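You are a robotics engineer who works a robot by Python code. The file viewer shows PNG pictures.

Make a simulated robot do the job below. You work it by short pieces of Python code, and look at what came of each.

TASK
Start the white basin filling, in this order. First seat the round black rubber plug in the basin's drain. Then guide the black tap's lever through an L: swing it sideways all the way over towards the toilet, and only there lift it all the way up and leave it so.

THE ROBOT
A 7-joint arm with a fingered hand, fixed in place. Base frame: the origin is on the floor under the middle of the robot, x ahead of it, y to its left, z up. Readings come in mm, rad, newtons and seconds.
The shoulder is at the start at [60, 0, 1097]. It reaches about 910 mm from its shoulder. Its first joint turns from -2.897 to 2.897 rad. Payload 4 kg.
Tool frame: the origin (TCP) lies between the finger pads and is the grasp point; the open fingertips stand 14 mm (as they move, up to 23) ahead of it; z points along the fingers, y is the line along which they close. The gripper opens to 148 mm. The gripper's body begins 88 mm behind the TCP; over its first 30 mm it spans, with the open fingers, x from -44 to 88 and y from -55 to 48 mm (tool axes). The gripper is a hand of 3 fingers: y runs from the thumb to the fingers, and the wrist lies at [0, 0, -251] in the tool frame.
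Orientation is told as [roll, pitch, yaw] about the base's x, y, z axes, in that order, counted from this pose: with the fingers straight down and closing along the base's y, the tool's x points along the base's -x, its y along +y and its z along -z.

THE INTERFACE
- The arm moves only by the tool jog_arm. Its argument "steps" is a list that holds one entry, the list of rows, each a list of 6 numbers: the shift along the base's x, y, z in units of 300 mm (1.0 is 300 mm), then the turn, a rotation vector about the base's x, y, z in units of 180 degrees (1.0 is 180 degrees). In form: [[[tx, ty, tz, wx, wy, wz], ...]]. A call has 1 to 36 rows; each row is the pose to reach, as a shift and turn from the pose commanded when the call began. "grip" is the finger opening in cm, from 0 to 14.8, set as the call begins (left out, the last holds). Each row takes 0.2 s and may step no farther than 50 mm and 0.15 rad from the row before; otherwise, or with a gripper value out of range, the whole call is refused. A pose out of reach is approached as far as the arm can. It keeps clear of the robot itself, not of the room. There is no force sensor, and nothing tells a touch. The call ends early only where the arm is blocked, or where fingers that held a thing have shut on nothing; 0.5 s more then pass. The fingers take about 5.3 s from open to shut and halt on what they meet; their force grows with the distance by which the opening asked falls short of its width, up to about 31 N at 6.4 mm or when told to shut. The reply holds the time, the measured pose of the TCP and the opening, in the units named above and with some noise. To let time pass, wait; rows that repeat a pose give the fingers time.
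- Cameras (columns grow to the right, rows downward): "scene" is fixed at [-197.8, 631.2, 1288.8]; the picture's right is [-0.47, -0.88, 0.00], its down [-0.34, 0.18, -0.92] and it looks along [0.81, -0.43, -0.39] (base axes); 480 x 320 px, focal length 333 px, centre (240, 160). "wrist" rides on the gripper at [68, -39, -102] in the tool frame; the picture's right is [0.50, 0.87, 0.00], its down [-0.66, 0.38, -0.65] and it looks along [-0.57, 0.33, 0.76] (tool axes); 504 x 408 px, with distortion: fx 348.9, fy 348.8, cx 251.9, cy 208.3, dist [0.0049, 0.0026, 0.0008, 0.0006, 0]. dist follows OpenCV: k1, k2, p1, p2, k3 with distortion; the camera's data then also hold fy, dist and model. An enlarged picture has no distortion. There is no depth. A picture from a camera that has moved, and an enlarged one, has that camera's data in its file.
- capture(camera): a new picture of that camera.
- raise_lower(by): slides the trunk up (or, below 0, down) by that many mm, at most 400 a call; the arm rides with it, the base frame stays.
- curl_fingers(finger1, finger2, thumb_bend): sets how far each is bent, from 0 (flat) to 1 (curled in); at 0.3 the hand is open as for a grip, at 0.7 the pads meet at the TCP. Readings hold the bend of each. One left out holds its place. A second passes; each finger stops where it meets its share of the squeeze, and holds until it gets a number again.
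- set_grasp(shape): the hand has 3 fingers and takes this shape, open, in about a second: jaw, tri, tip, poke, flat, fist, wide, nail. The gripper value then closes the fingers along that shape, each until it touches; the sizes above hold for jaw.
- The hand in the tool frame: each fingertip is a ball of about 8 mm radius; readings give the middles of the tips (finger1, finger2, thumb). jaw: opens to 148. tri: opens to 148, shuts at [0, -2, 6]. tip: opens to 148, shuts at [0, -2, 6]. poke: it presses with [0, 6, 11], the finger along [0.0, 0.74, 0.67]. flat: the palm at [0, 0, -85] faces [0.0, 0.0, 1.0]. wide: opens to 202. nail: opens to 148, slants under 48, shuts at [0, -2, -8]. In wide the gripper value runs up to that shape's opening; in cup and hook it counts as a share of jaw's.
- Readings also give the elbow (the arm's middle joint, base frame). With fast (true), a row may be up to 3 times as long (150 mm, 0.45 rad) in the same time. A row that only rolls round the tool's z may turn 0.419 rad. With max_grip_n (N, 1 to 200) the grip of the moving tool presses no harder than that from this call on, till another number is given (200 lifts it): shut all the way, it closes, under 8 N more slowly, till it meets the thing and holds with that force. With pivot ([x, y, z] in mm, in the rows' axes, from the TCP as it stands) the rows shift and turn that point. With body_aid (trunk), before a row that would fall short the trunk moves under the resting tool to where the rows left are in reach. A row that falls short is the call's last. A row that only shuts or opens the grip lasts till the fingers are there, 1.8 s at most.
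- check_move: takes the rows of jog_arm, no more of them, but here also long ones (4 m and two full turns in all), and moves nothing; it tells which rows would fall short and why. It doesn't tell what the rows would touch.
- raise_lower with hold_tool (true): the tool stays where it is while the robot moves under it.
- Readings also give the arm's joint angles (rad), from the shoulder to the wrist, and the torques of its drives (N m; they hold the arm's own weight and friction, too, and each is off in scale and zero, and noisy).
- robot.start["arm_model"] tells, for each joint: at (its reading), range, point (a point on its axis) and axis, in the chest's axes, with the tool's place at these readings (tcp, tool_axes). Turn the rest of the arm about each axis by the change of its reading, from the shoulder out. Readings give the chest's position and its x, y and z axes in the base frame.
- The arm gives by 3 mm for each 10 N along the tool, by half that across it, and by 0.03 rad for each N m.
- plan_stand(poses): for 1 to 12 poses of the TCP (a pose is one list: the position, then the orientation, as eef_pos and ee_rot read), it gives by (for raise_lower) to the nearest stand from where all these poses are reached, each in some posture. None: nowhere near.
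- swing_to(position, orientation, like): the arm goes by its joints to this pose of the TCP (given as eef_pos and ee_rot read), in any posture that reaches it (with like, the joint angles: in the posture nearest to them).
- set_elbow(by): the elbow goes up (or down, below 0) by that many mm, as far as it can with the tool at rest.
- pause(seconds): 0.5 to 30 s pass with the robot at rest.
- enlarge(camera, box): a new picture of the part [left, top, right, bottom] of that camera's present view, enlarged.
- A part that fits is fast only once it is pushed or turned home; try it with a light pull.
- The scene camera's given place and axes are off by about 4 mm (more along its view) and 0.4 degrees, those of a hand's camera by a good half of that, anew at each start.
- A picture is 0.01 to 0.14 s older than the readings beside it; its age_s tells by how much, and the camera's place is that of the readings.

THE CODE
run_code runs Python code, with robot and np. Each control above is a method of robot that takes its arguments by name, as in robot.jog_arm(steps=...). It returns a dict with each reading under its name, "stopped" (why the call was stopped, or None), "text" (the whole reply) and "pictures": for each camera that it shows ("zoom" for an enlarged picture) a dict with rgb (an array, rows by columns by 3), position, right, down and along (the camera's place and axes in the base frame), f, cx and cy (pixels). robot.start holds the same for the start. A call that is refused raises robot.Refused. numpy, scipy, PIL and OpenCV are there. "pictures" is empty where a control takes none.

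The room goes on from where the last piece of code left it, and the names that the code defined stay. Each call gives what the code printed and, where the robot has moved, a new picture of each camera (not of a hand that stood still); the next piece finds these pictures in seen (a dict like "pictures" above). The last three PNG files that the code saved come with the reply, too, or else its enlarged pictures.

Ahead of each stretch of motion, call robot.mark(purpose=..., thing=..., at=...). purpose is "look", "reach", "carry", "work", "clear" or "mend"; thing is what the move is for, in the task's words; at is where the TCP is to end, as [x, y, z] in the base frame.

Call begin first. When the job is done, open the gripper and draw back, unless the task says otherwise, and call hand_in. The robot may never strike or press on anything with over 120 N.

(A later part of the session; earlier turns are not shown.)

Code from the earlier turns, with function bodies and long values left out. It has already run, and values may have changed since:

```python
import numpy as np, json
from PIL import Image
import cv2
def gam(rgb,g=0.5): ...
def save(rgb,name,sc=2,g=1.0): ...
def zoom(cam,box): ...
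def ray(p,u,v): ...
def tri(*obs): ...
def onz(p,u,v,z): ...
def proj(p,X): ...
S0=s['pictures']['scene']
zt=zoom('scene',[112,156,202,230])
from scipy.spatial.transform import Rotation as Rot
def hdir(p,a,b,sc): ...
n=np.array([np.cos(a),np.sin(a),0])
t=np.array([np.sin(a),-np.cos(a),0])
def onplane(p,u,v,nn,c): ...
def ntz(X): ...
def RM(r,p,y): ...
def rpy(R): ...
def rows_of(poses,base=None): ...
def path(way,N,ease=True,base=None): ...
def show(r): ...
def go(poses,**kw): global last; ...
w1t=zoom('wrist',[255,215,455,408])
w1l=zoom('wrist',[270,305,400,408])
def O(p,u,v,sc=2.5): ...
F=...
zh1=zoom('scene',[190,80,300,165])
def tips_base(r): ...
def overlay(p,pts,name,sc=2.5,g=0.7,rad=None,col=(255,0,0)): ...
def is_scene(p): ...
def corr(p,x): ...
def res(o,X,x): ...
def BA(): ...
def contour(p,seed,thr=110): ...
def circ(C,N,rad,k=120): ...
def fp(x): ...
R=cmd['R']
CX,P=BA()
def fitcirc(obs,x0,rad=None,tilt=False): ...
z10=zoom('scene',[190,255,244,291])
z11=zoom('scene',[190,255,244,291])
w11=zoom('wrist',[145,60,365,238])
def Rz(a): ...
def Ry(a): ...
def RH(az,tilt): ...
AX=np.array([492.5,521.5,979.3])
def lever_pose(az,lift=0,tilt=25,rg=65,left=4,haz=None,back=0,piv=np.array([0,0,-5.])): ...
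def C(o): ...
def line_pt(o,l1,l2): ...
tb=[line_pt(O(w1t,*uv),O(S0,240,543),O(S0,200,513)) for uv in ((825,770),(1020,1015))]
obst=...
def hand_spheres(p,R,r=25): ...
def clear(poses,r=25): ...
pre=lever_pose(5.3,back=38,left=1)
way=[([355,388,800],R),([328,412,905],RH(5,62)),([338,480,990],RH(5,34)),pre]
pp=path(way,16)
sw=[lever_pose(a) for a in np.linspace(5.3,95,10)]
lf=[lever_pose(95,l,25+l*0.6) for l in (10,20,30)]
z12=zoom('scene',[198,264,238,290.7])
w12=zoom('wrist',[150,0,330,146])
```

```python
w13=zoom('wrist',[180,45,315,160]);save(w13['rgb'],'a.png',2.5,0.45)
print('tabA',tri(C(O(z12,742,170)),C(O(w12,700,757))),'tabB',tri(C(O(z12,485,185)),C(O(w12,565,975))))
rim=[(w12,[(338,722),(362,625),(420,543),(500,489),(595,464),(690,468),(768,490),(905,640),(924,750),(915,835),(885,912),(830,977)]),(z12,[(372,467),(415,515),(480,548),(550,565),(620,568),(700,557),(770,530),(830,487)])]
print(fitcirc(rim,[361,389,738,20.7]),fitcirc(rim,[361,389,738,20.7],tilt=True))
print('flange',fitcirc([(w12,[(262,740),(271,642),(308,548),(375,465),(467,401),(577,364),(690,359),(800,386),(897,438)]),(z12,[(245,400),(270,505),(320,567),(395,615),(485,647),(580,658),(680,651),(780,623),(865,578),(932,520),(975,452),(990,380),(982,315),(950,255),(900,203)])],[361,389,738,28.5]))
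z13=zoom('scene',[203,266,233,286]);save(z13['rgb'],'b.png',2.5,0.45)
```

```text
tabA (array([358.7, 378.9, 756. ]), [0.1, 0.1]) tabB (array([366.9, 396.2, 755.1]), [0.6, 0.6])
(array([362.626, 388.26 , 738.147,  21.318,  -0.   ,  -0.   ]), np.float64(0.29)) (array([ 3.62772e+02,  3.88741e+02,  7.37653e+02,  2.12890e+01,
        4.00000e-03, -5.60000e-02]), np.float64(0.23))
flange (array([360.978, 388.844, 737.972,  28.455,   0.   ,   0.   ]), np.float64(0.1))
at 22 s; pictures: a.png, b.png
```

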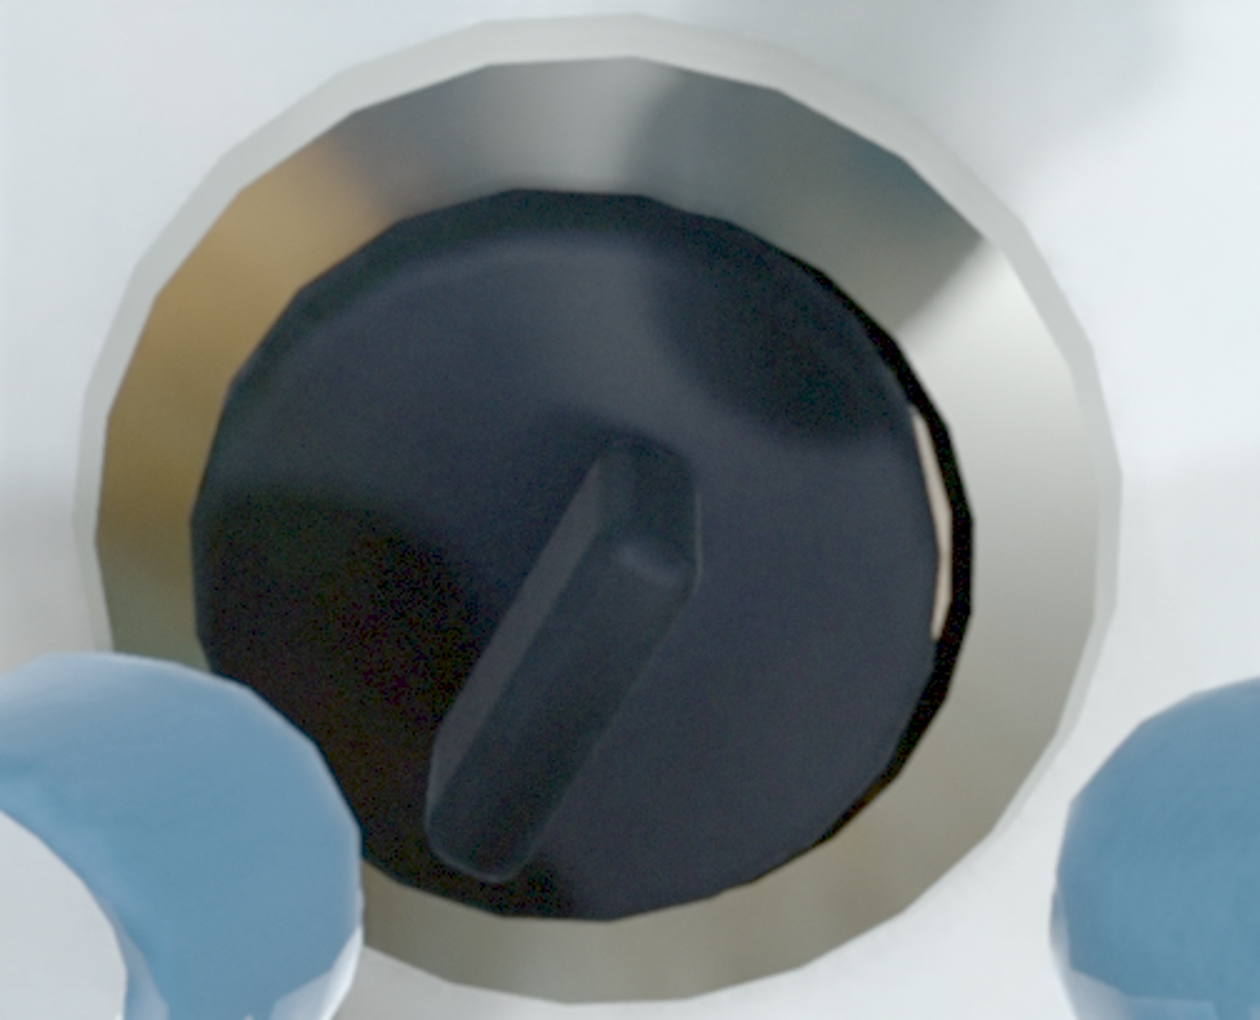

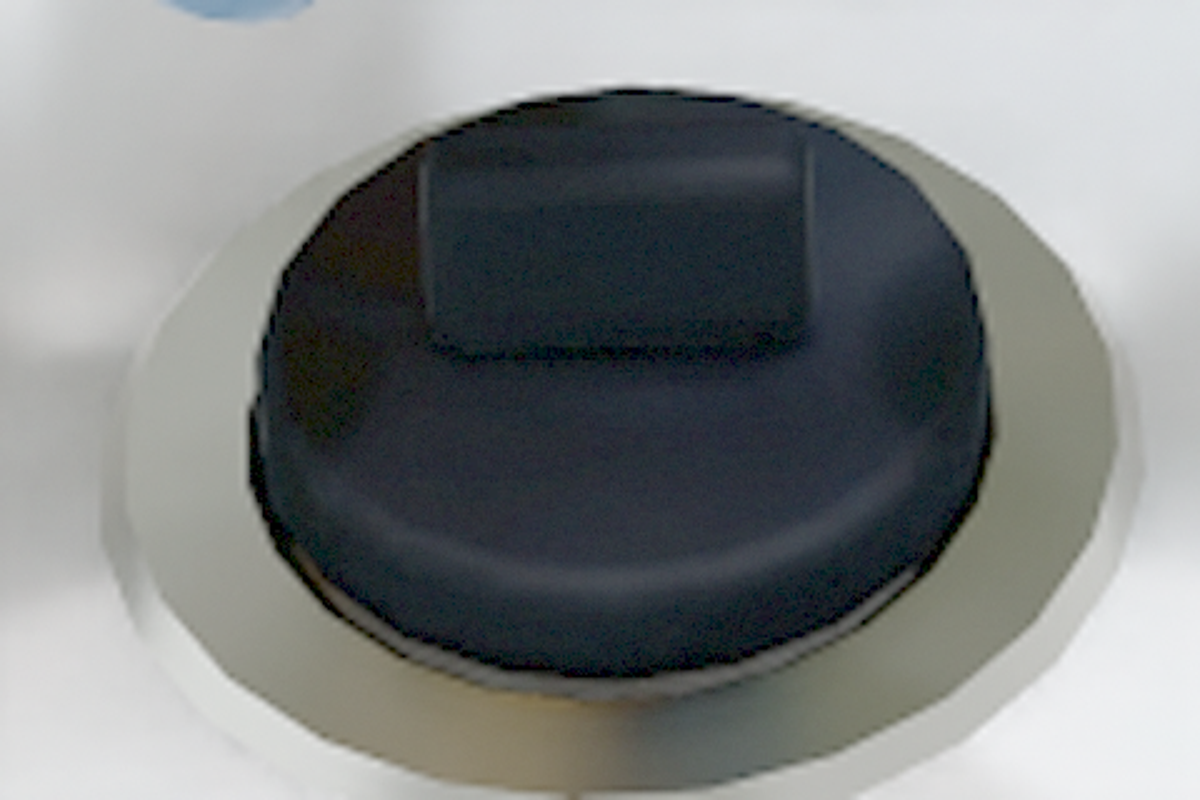

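```python
yd=R[:,1]
p0=np.array([362.7,388.1,757.0])+5.5*yd
robot.mark(purpose='mend',thing="plug in the basin's drain",at=list((p0+3*yd).round(1)))
r=go(path([(p0+[0,0,15],R),(p0,R)],5)+[(p0+k*yd,R) for k in (1,2,3)],grip=2.0)
def look_plug():
    w=zoom('wrist',[140,65,340,227]);z=zoom('scene',[198,264,238,290.7]);save(w['rgb'],'a.png',2.5,0.45);save(z['rgb'],'b.png',2.5,0.45);return w,z
w14,z14=look_plug()
```

```text
{'stopped': None, 't': 23.8, 'eef_pos': [355.4, 391.6, 757.0], 'ee_rot': [0.001, 0.0, 1.129], 'width': 20.1, 'bend': [0.65, 0.65, 0.64], 'fingertips': [[15.1, 9.3, 6.2], [-14.8, 8.6, 6.3], [0.0, -19.1, 6.3]], 'joint angles': [-0.75, 0.955, 0.237, 1.663, -0.365, 0.567, -1.497], 'joint torques': [-1.57, -17.42, 2.03, -4.08, 0.07, 0.03, -0.31], 'elbow': [268.9, 205.3, 1259.4], 'chest position': [0.4, -1.3, 1097.3]}
cmd [355.  391.8 757. ] [0.    0.    1.126]
at 24 s; pictures: scene, wrist, a.png, b.png
```

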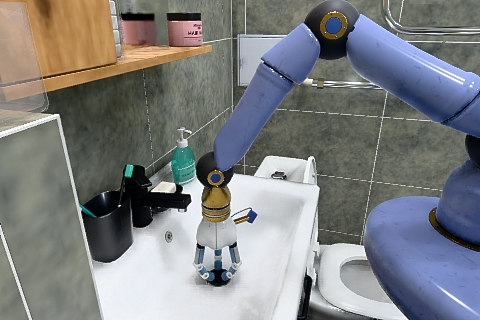

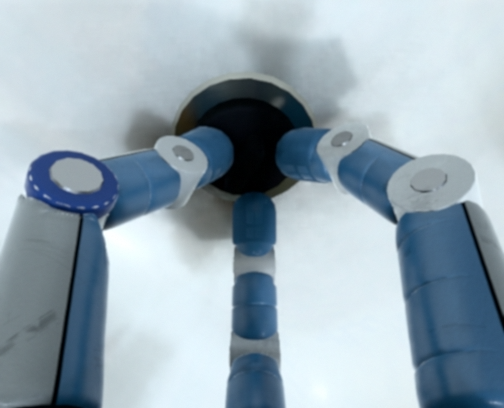

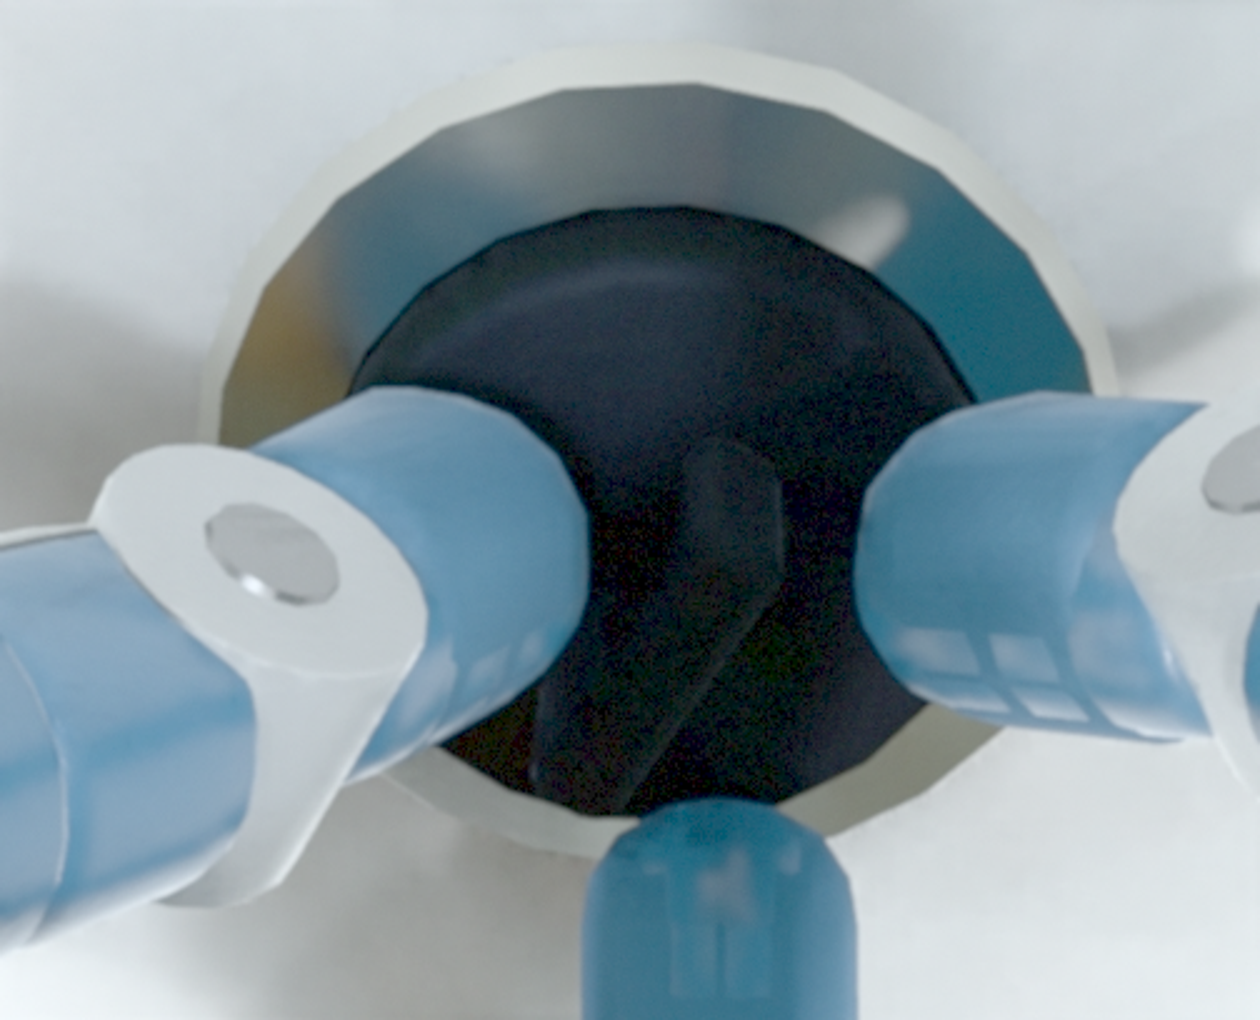

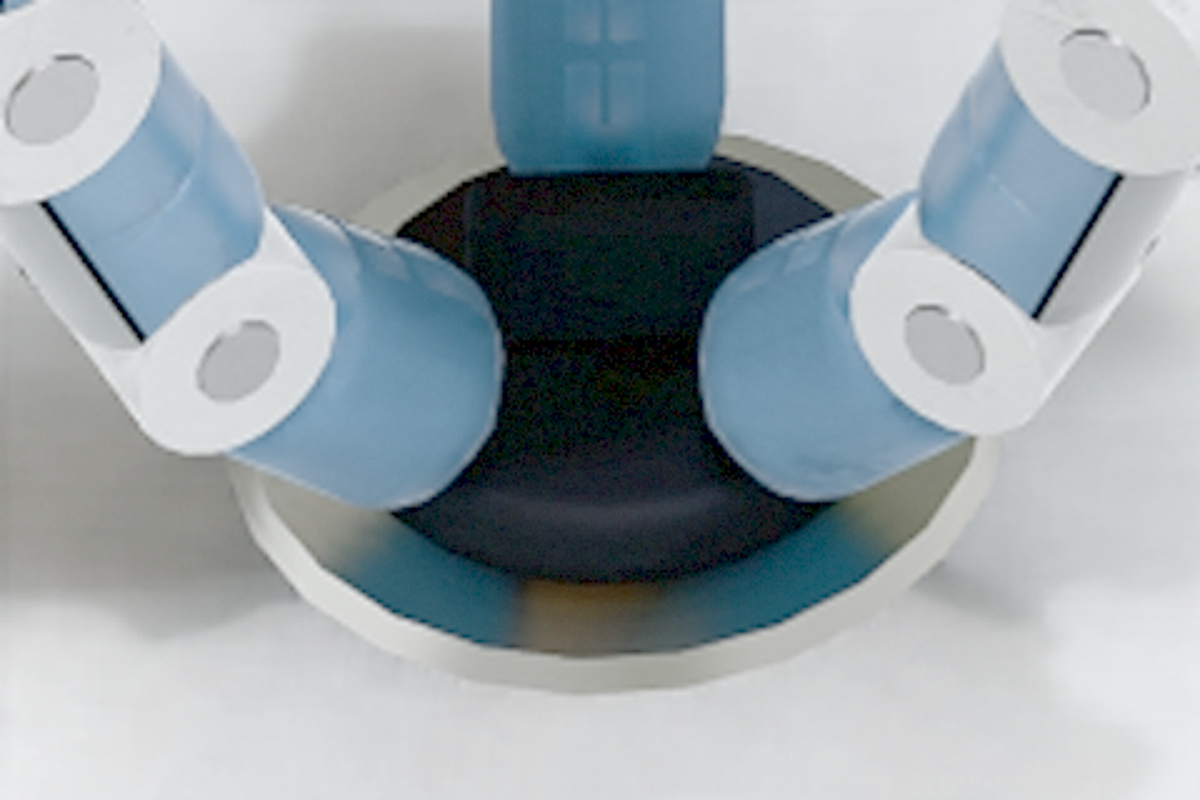

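```python
robot.mark(purpose='clear',thing='round black rubber plug',at=[355,390,800])
r=go([(np.array([355.6,391.4,758.5]),R),(np.array([356,391.2,765.]),R),(np.array([356,391,780.]),R),(np.array([354,390,800.]),R)],grip=3.4)
z15=zoom('scene',[198,264,238,290.7]);save(z15['rgb'],'a.png',2.5,0.5)
w15=zoom('wrist',[178,42,313,157]);save(w15['rgb'],'b.png',2.5,0.5)
```

```text
{'stopped': None, 't': 25.2, 'eef_pos': [354.5, 391.4, 801.3], 'ee_rot': [0.001, 0.0, 1.129], 'width': 34.2, 'bend': [0.61, 0.61, 0.61], 'fingertips': [[21.7, 11.3, 5.5], [-20.8, 11.6, 5.6], [0.5, -24.4, 5.1]], 'joint angles': [-0.726, 0.853, 0.272, 1.698, -0.347, 0.637, -1.508], 'joint torques': [-0.21, -18.44, 1.52, -5.14, -0.02, 0.21, -0.41], 'elbow': [259.7, 189.5, 1291.6], 'chest position': [0.4, -1.1, 1097.2]}
cmd [354. 390. 800.] [0.    0.    1.126]
at 25 s; pictures: scene, wrist, a.png, b.png
```

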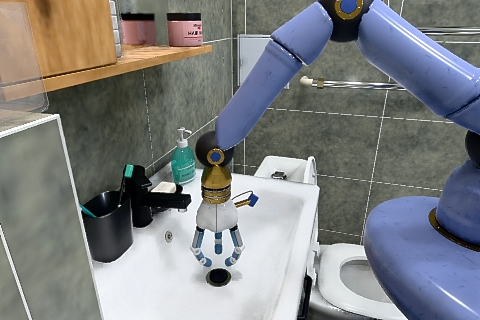

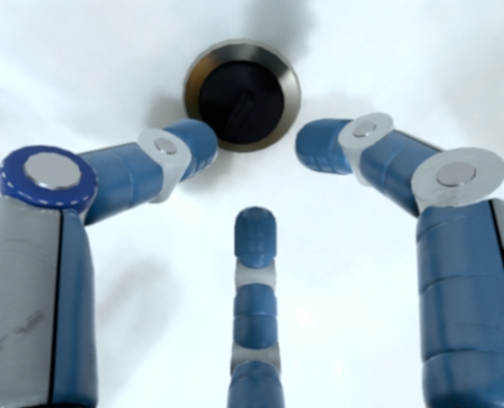

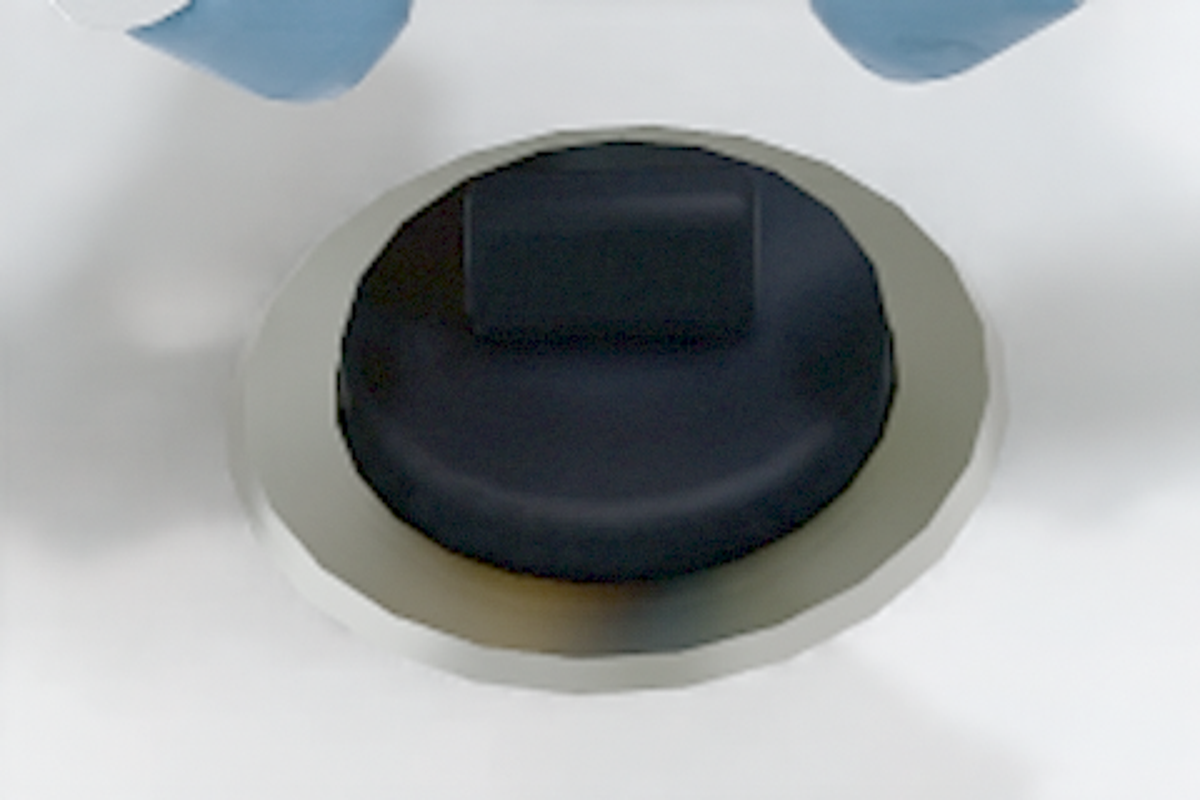

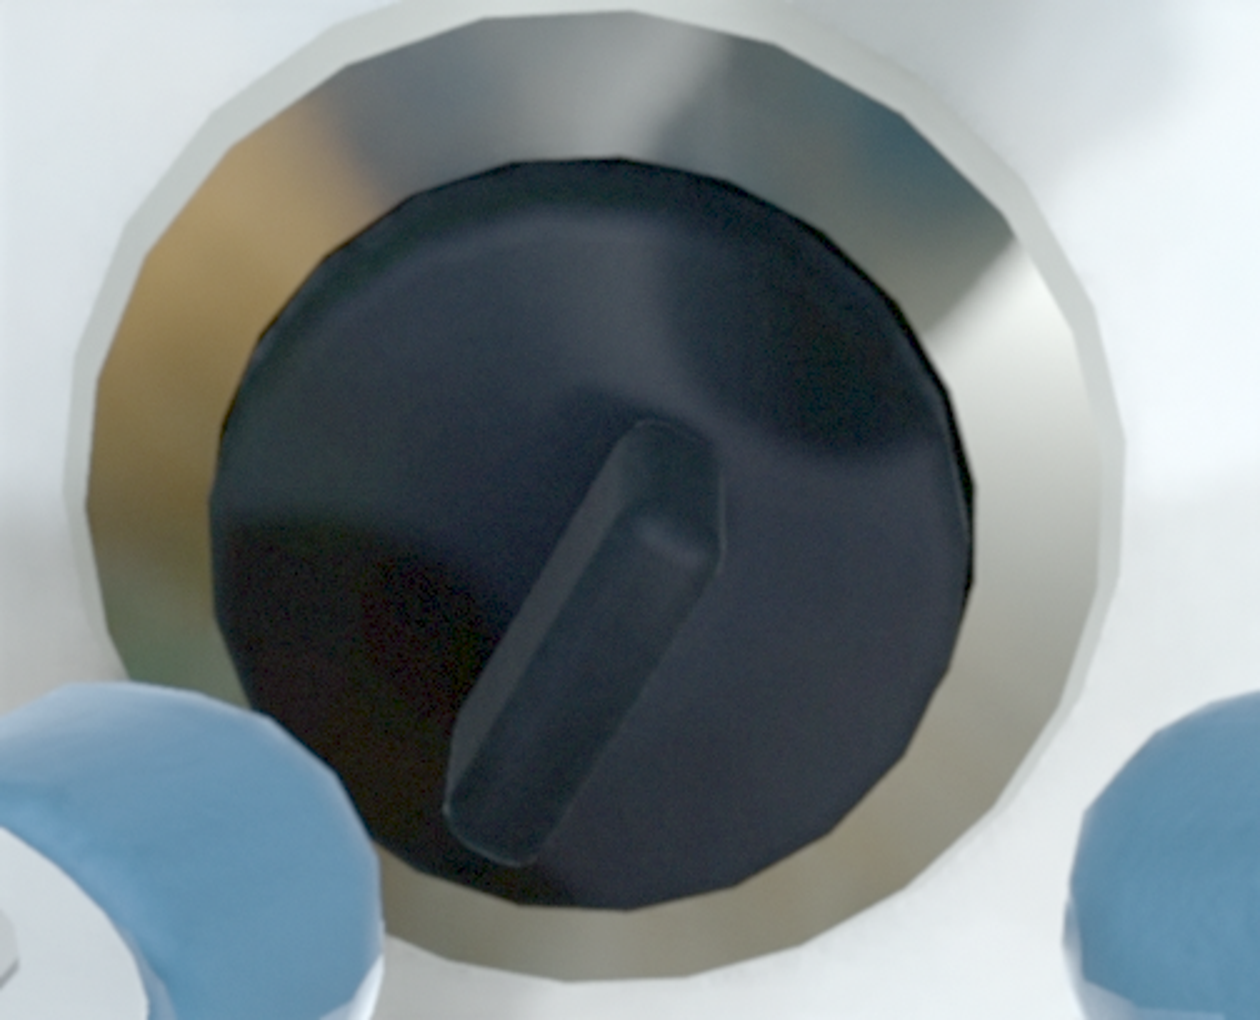

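```python
G=lever_pose(5.3)
robot.mark(purpose='reach',thing="black tap's lever",at=list(G[0].round(1)))
pp=path([([326,412,905],RH(5,64)),([336,480,990],RH(5,35)),pre],14);print(clear(pp))
r=go(pp);r16=last
W16=robot.capture(camera='wrist')['pictures']['wrist'];save(W16['rgb'],'a.png',2,0.55)
w16=zoom('wrist',[150,40,360,260]);save(w16['rgb'],'b.png',2.5,0.45)
z16=zoom('scene',[90,130,210,230]);save(z16['rgb'],'c.png',2.5,0.5)
```

```text
{'spout': np.float64(31.8), 'brush': np.float64(57.1), 'teal': np.float64(68.8), 'pump': np.float64(256.2), 'shelf': np.float64(129.3), 'lever': np.float64(18.5)}
{'stopped': None, 't': 28.5, 'eef_pos': [389.8, 514.3, 997.9], 'ee_rot': [-1.073, -0.471, 1.423], 'width': 34.1, 'bend': [0.61, 0.61, 0.61], 'fingertips': [[21.7, 11.3, 5.5], [-20.8, 11.6, 5.6], [0.5, -24.4, 5.1]], 'joint angles': [-1.682, 0.803, -0.449, 1.644, -1.213, 0.824, -0.384], 'joint torques': [-1.08, -18.92, -3.81, -5.04, -0.66, 0.59, -0.4], 'elbow': [46.2, 267.0, 1306.2], 'chest position': [0.3, -1.0, 1096.7]}
cmd [388.9 512.9 997.5] [-1.077 -0.47   1.424]
at 28 s; pictures: scene, wrist, a.png, b.png, c.png
```

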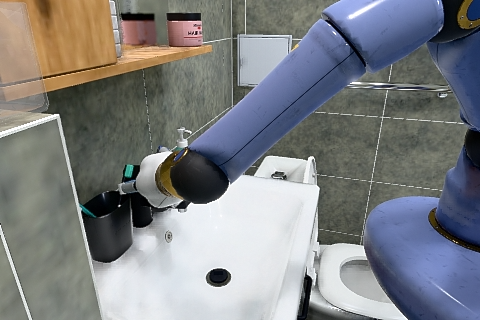

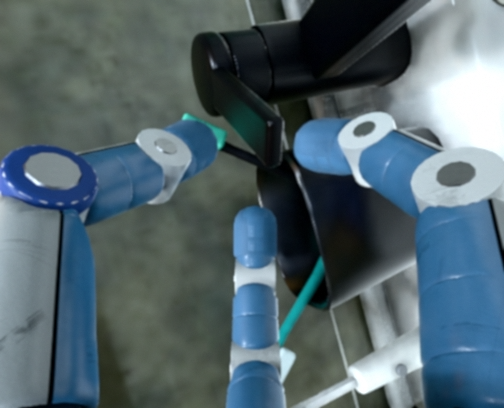

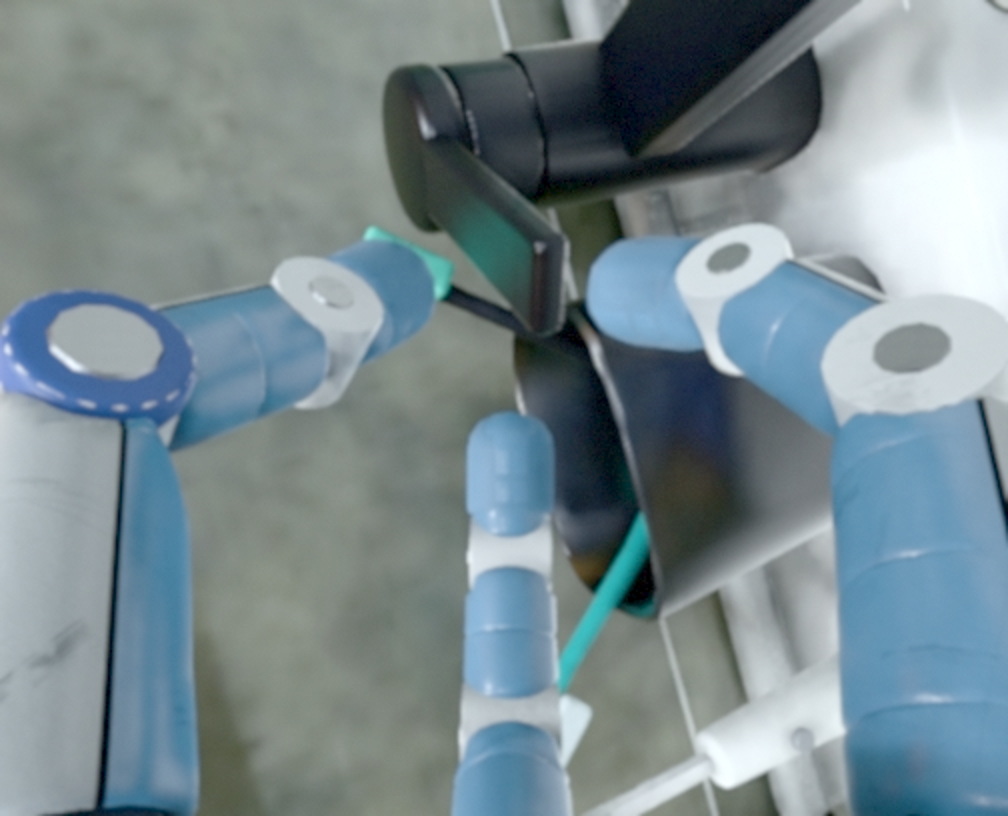

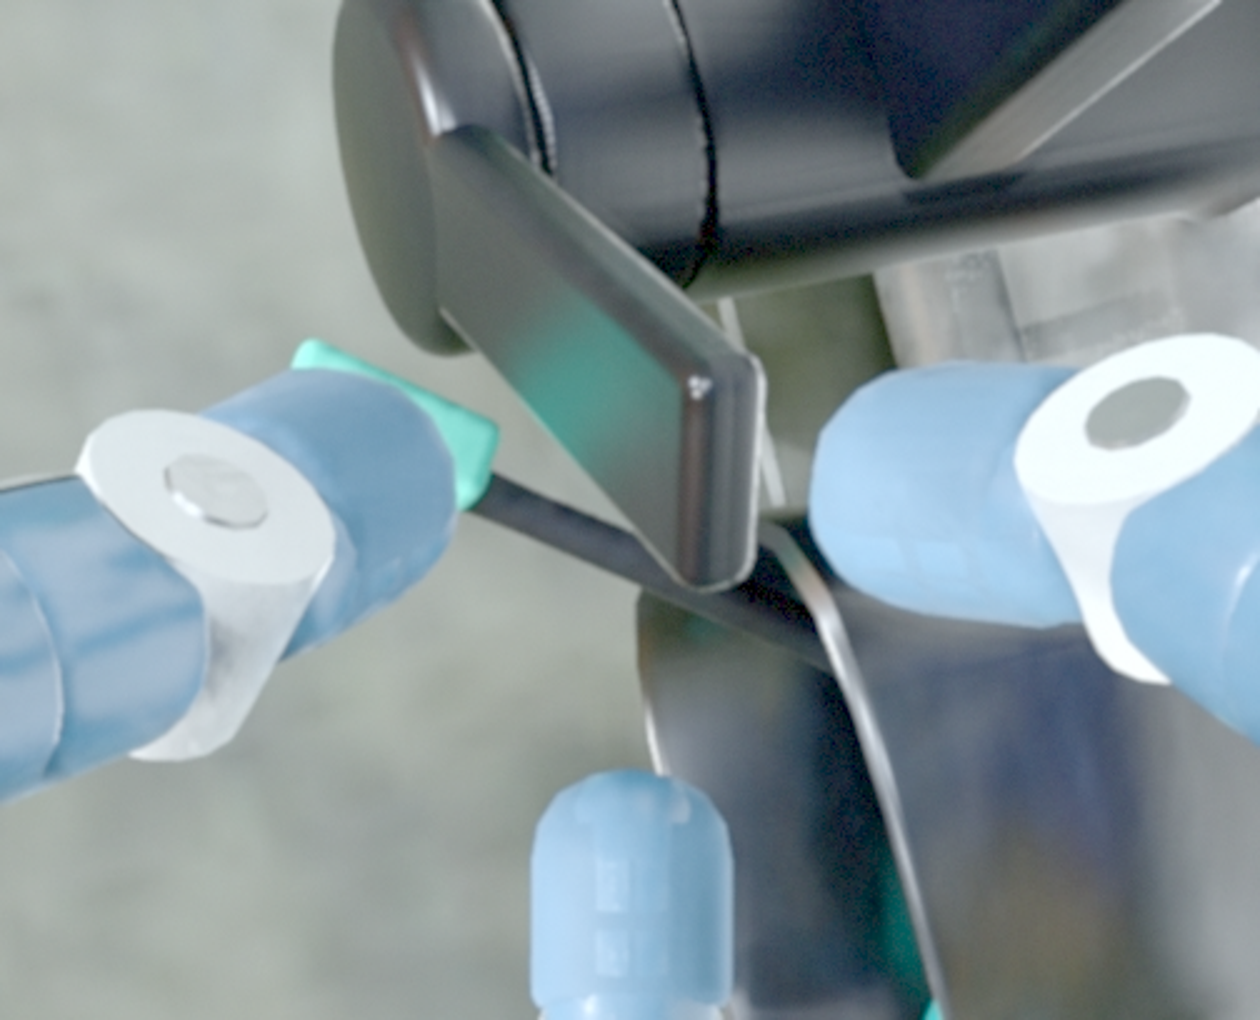

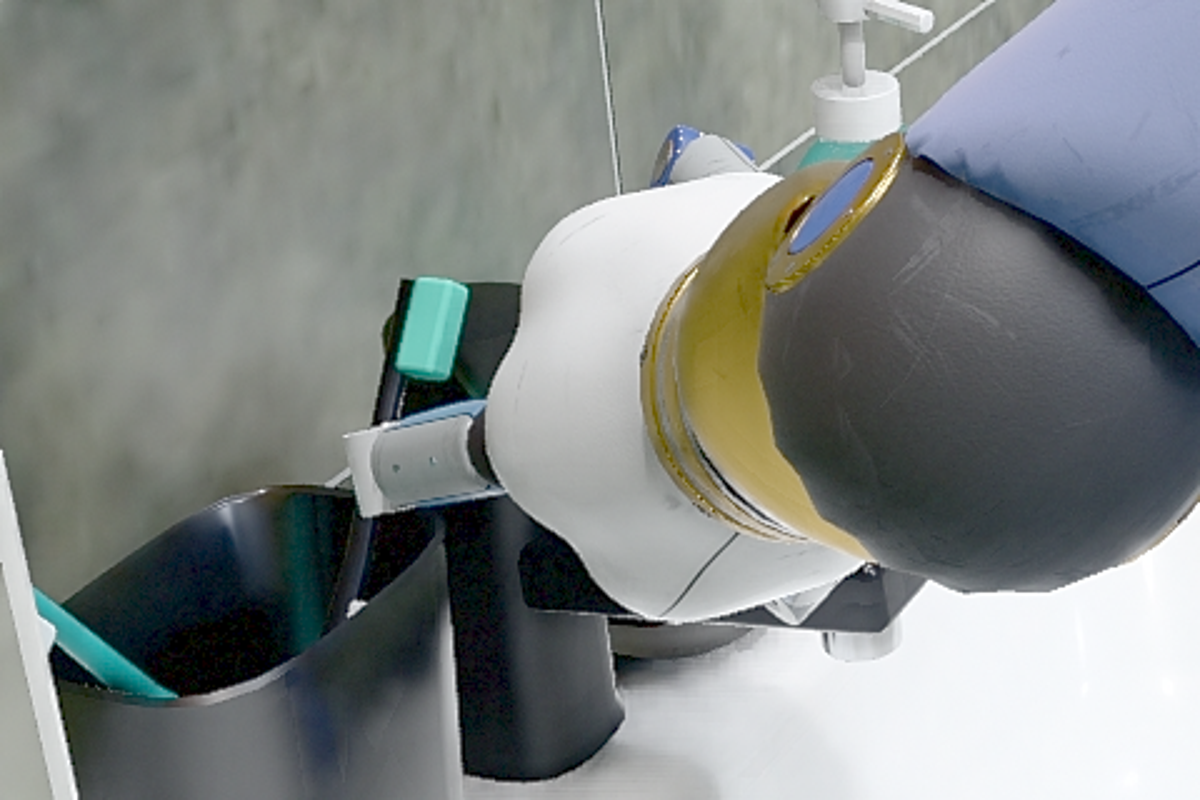

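```python
w16b=zoom('wrist',[170,10,320,180])
F['lev_r']=(O(zt,540,296),O(w1l,1118,486),O(w16,698,386))
F['lev_l']=(O(zt,430,322),O(w1l,1158,592),O(w16,692,577))
F['root_r']=(O(zt,437,166),O(w1l,388,622),O(w16,438,136))
CX,P=BA()
def lever_lines(az,lift=0,ax=None,piv=np.array([0,0,-5.]),L=83,hw=11.5,th=4):
    ax=AX if ax is None else ax
    def T(l): l=np.array(l,float);return ax+(piv+(l-piv)@Ry(lift).T)@Rz(az).T
    a=np.linspace(0,2*np.pi,40)
    out=[T([[-20,-hw,z],[-L,-hw,z],[-L,hw,z],[-20,hw,z]]) for z in (th,-th)]
    out+=[T(np.c_[22.5*np.cos(a),22.5*np.sin(a),0*a+z]) for z in (th-1,)]
    out+=[ax+np.c_[22.5*np.cos(a),22.5*np.sin(a),0*a-33]]
    return out
def draw(p,lines,name,g=0.45,sc=2.5):
    q=corr(p,CX)
    im=np.array(Image.fromarray(gam(p['rgb'],g)).resize((int(p['rgb'].shape[1]*sc),int(p['rgb'].shape[0]*sc)),Image.BICUBIC))
    for l in lines: cv2.polylines(im,[np.round(proj(q,l)*sc).astype(np.int32)],False,(255,40,40),1)
    Image.fromarray(im).save(name)
draw(w16b,lever_lines(5.3),'a.png');draw(w1l,lever_lines(5.3),'b.png');draw(zt,lever_lines(5.3),'c.png')
```

```text
[-0.5 -0.9 13.6 -7.4  3.  -0.6 -2.1  0.9  1.2  4.9  0.5 -3.6] 13.493279986008863 106
drain [361.8 388.6 736. ] [530.6 -19.  736. ] [[-0.0, 0.1], [-0.9, -0.3], [0.3, 0.2]]
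tabA [446.2 370.7 756.2] [577.6  53.4 756.2] [[-0.1, -0.1], [0.7, -0.2], [-0.2, -0.1]]
tabB [454.3 387.8 756.2] [595.4  47.  756.2] [[0.1, 0.1], [0.5, -0.0], [-0.3, 0.2]]
plugtop [450.5 379.1 742.3] [586.6  50.5 742.3] [[0.3, 0.1], [0.2, -0.1], [-0.5, 0.5]]
lev_r [412.1 504.5 982.1] [648.2 -65.3 982.1] [[-0.1, 0.0], [0.2, -0.1], [-0.0, -0.1]]
lev_l [410.6 524.5 982.1] [661.2 -80.5 982.1] [[0.1, 0.2], [-0.3, -0.2], [-0.4, 0.1]]
root_r [475.4 508.6 982.7] [695.8 -23.5 982.7] [[-0.1, 0.1], [0.3, -0.4], [-0.4, -0.3]]
cap [492.1 521.8 980.9] [717.  -21.  980.9] [[-0.2, -0.3], [0.1, -0.4]]
sp_r [417.7 425.  934. ] [595.9  -5.1 934. ] [[-0.2, -0.1], [0.2, -0.6]]
sp_l [398.2 446.3 933.2] [597.1 -34.  933.2] [[-0.1, -0.1], [0.1, -0.3]]
brush [ 467.4  531.9 1004.1] [ 706.6  -45.6 1004.1] [[0.2, 0.3], [-0.1, 0.4]]
overflow [445.2 472.6 823.3] [649.  -19.3 823.3] [[0.2, 0.1], [-0.1, 0.2]]
collar [646.1 361.  964.2] [712.1 201.6 964.2] [[0.3, 0.5], [0.2, 0.6]]
flush [680.7   7.1 775.9] [486.3 476.3 775.9] [[1.4, 0.7], [0.5, 1.6]]
[[0.5, 0.2], [-0.1, -0.3], [0.1, 0.3], [-0.2, -0.4], [-0.4, -0.7], [-0.2, 0.6], [-0.3, -0.7], [1.3, 0.1], [0.4, -0.6], [-0.7, 0.1], [1.3, 0.3], [-1.0, 0.4]]
at 28 s; pictures: a.png, b.png, c.png
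```

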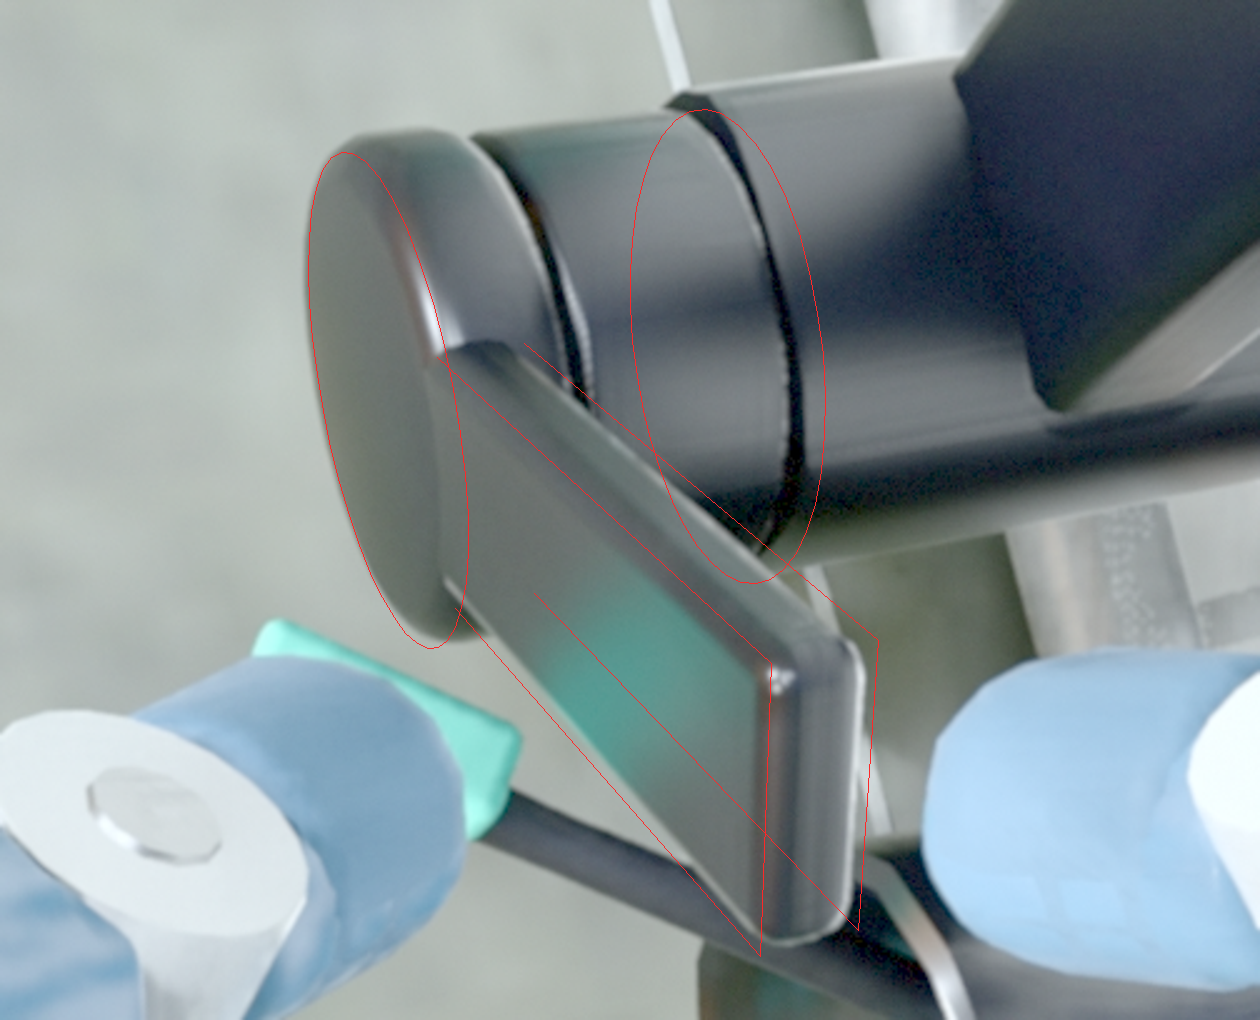

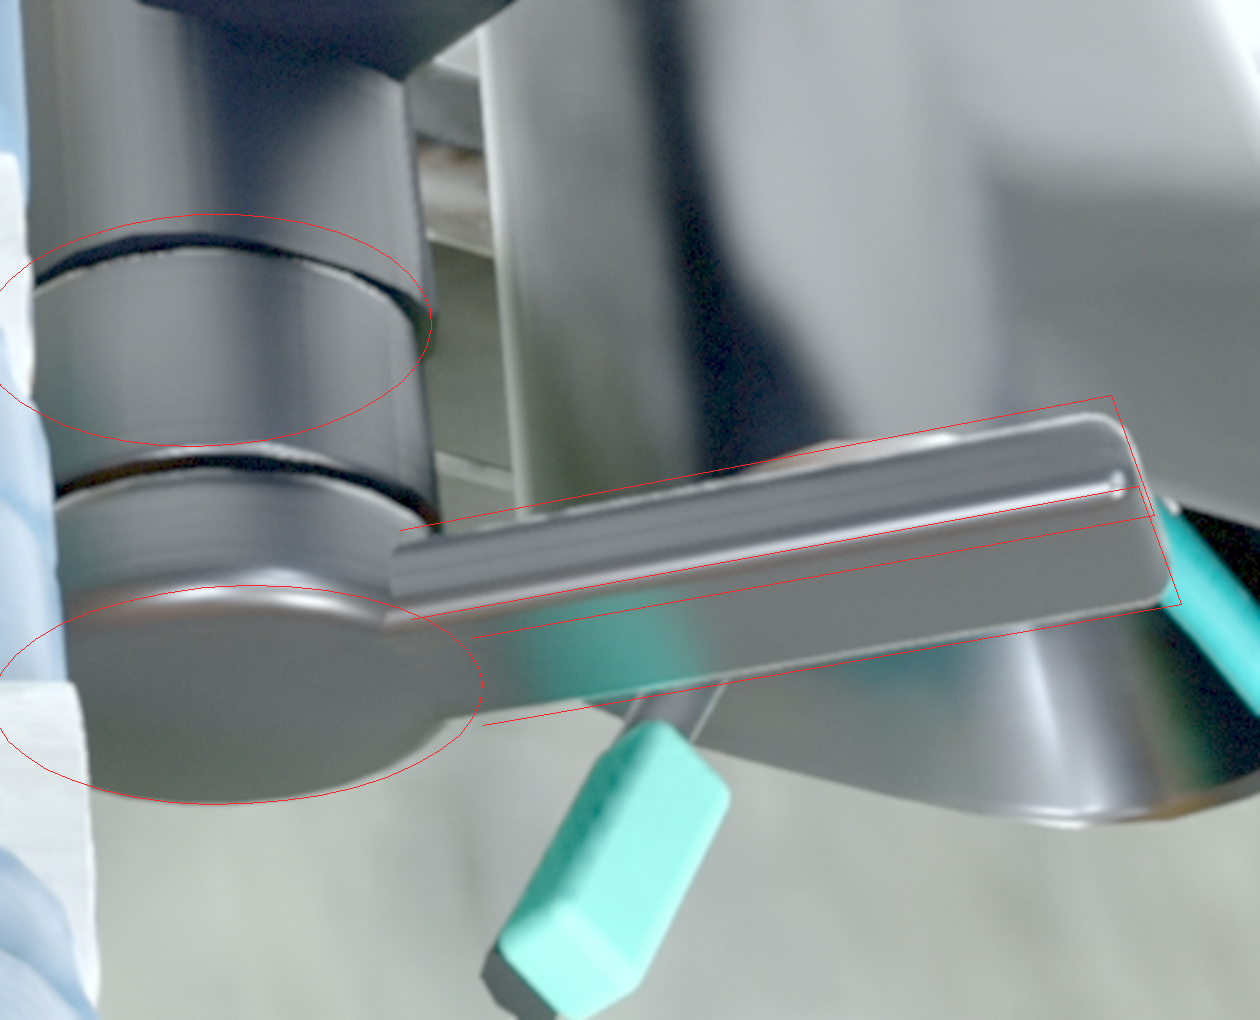

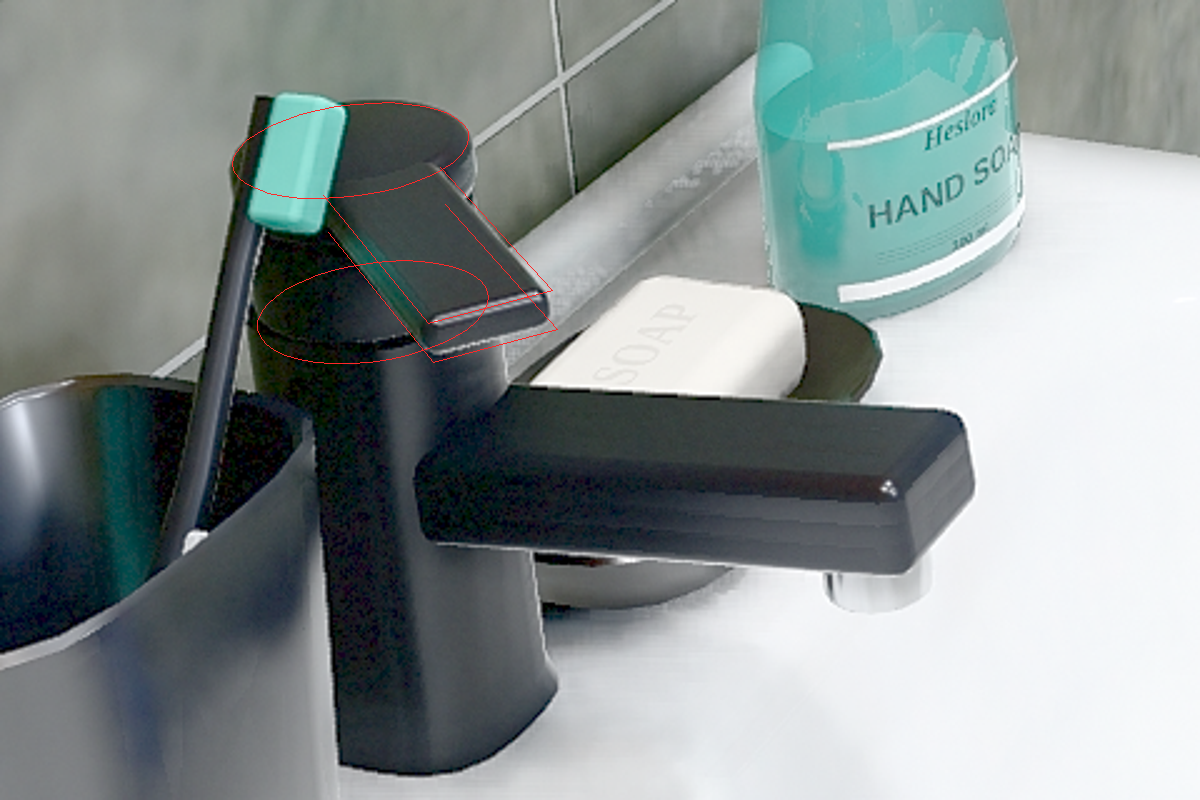

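```python
AX=np.array([492.6,521.5,979.3]);OFF=np.array([-0.6,-0.8,-0.8])
G=lever_pose(5.0,rg=64);G=(G[0]+OFF,G[1]);print(G[0])
robot.mark(purpose='reach',thing="black tap's lever",at=list(G[0].round(1)))
r=go(path([([402,515.5,984],G[1]),G],5))
w17=zoom('wrist',[130,30,380,260]);save(w17['rgb'],'a.png',2.5,0.45)
r=go([G],grip=1.0,max_grip_n=8)
w18=zoom('wrist',[130,30,380,260]);draw(w18,lever_lines(5.0),'b.png')
```

```text
[423.38062129 518.71186161 980.61309131]
{'stopped': None, 't': 29.8, 'eef_pos': [424.2, 519.7, 979.9], 'ee_rot': [-1.074, -0.468, 1.414], 'width': 34.1, 'bend': [0.61, 0.61, 0.61], 'fingertips': [[21.7, 11.3, 5.5], [-20.8, 11.6, 5.6], [0.5, -24.4, 5.1]], 'joint angles': [-1.607, 0.876, -0.45, 1.567, -1.22, 0.778, -0.393], 'joint torques': [-0.41, -19.3, -4.05, -5.26, -0.63, 0.57, -0.36], 'elbow': [65.6, 279.7, 1288.0], 'chest position': [0.5, -0.9, 1096.7]}
cmd [423.4 518.7 980.6] [-1.077 -0.47   1.419]
{'stopped': None, 't': 31.3, 'eef_pos': [424.3, 519.8, 980.1], 'ee_rot': [-1.075, -0.472, 1.419], 'width': 15.9, 'bend': [0.68, 0.67, 0.66], 'fingertips': [[10.5, 7.7, 3.9], [-11.8, 6.9, 5.3], [-0.1, -14.2, 5.1]], 'joint angles': [-1.607, 0.876, -0.452, 1.567, -1.223, 0.777, -0.391], 'joint torques': [-0.74, -19.27, -3.28, -4.79, -0.38, 0.79, -0.38], 'elbow': [65.6, 279.7, 1288.0], 'chest position': [0.5, -0.9, 1096.7]}
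cmd [423.4 518.7 980.6] [-1.077 -0.47   1.419]
at 31 s; pictures: scene, wrist, a.png, b.png
```

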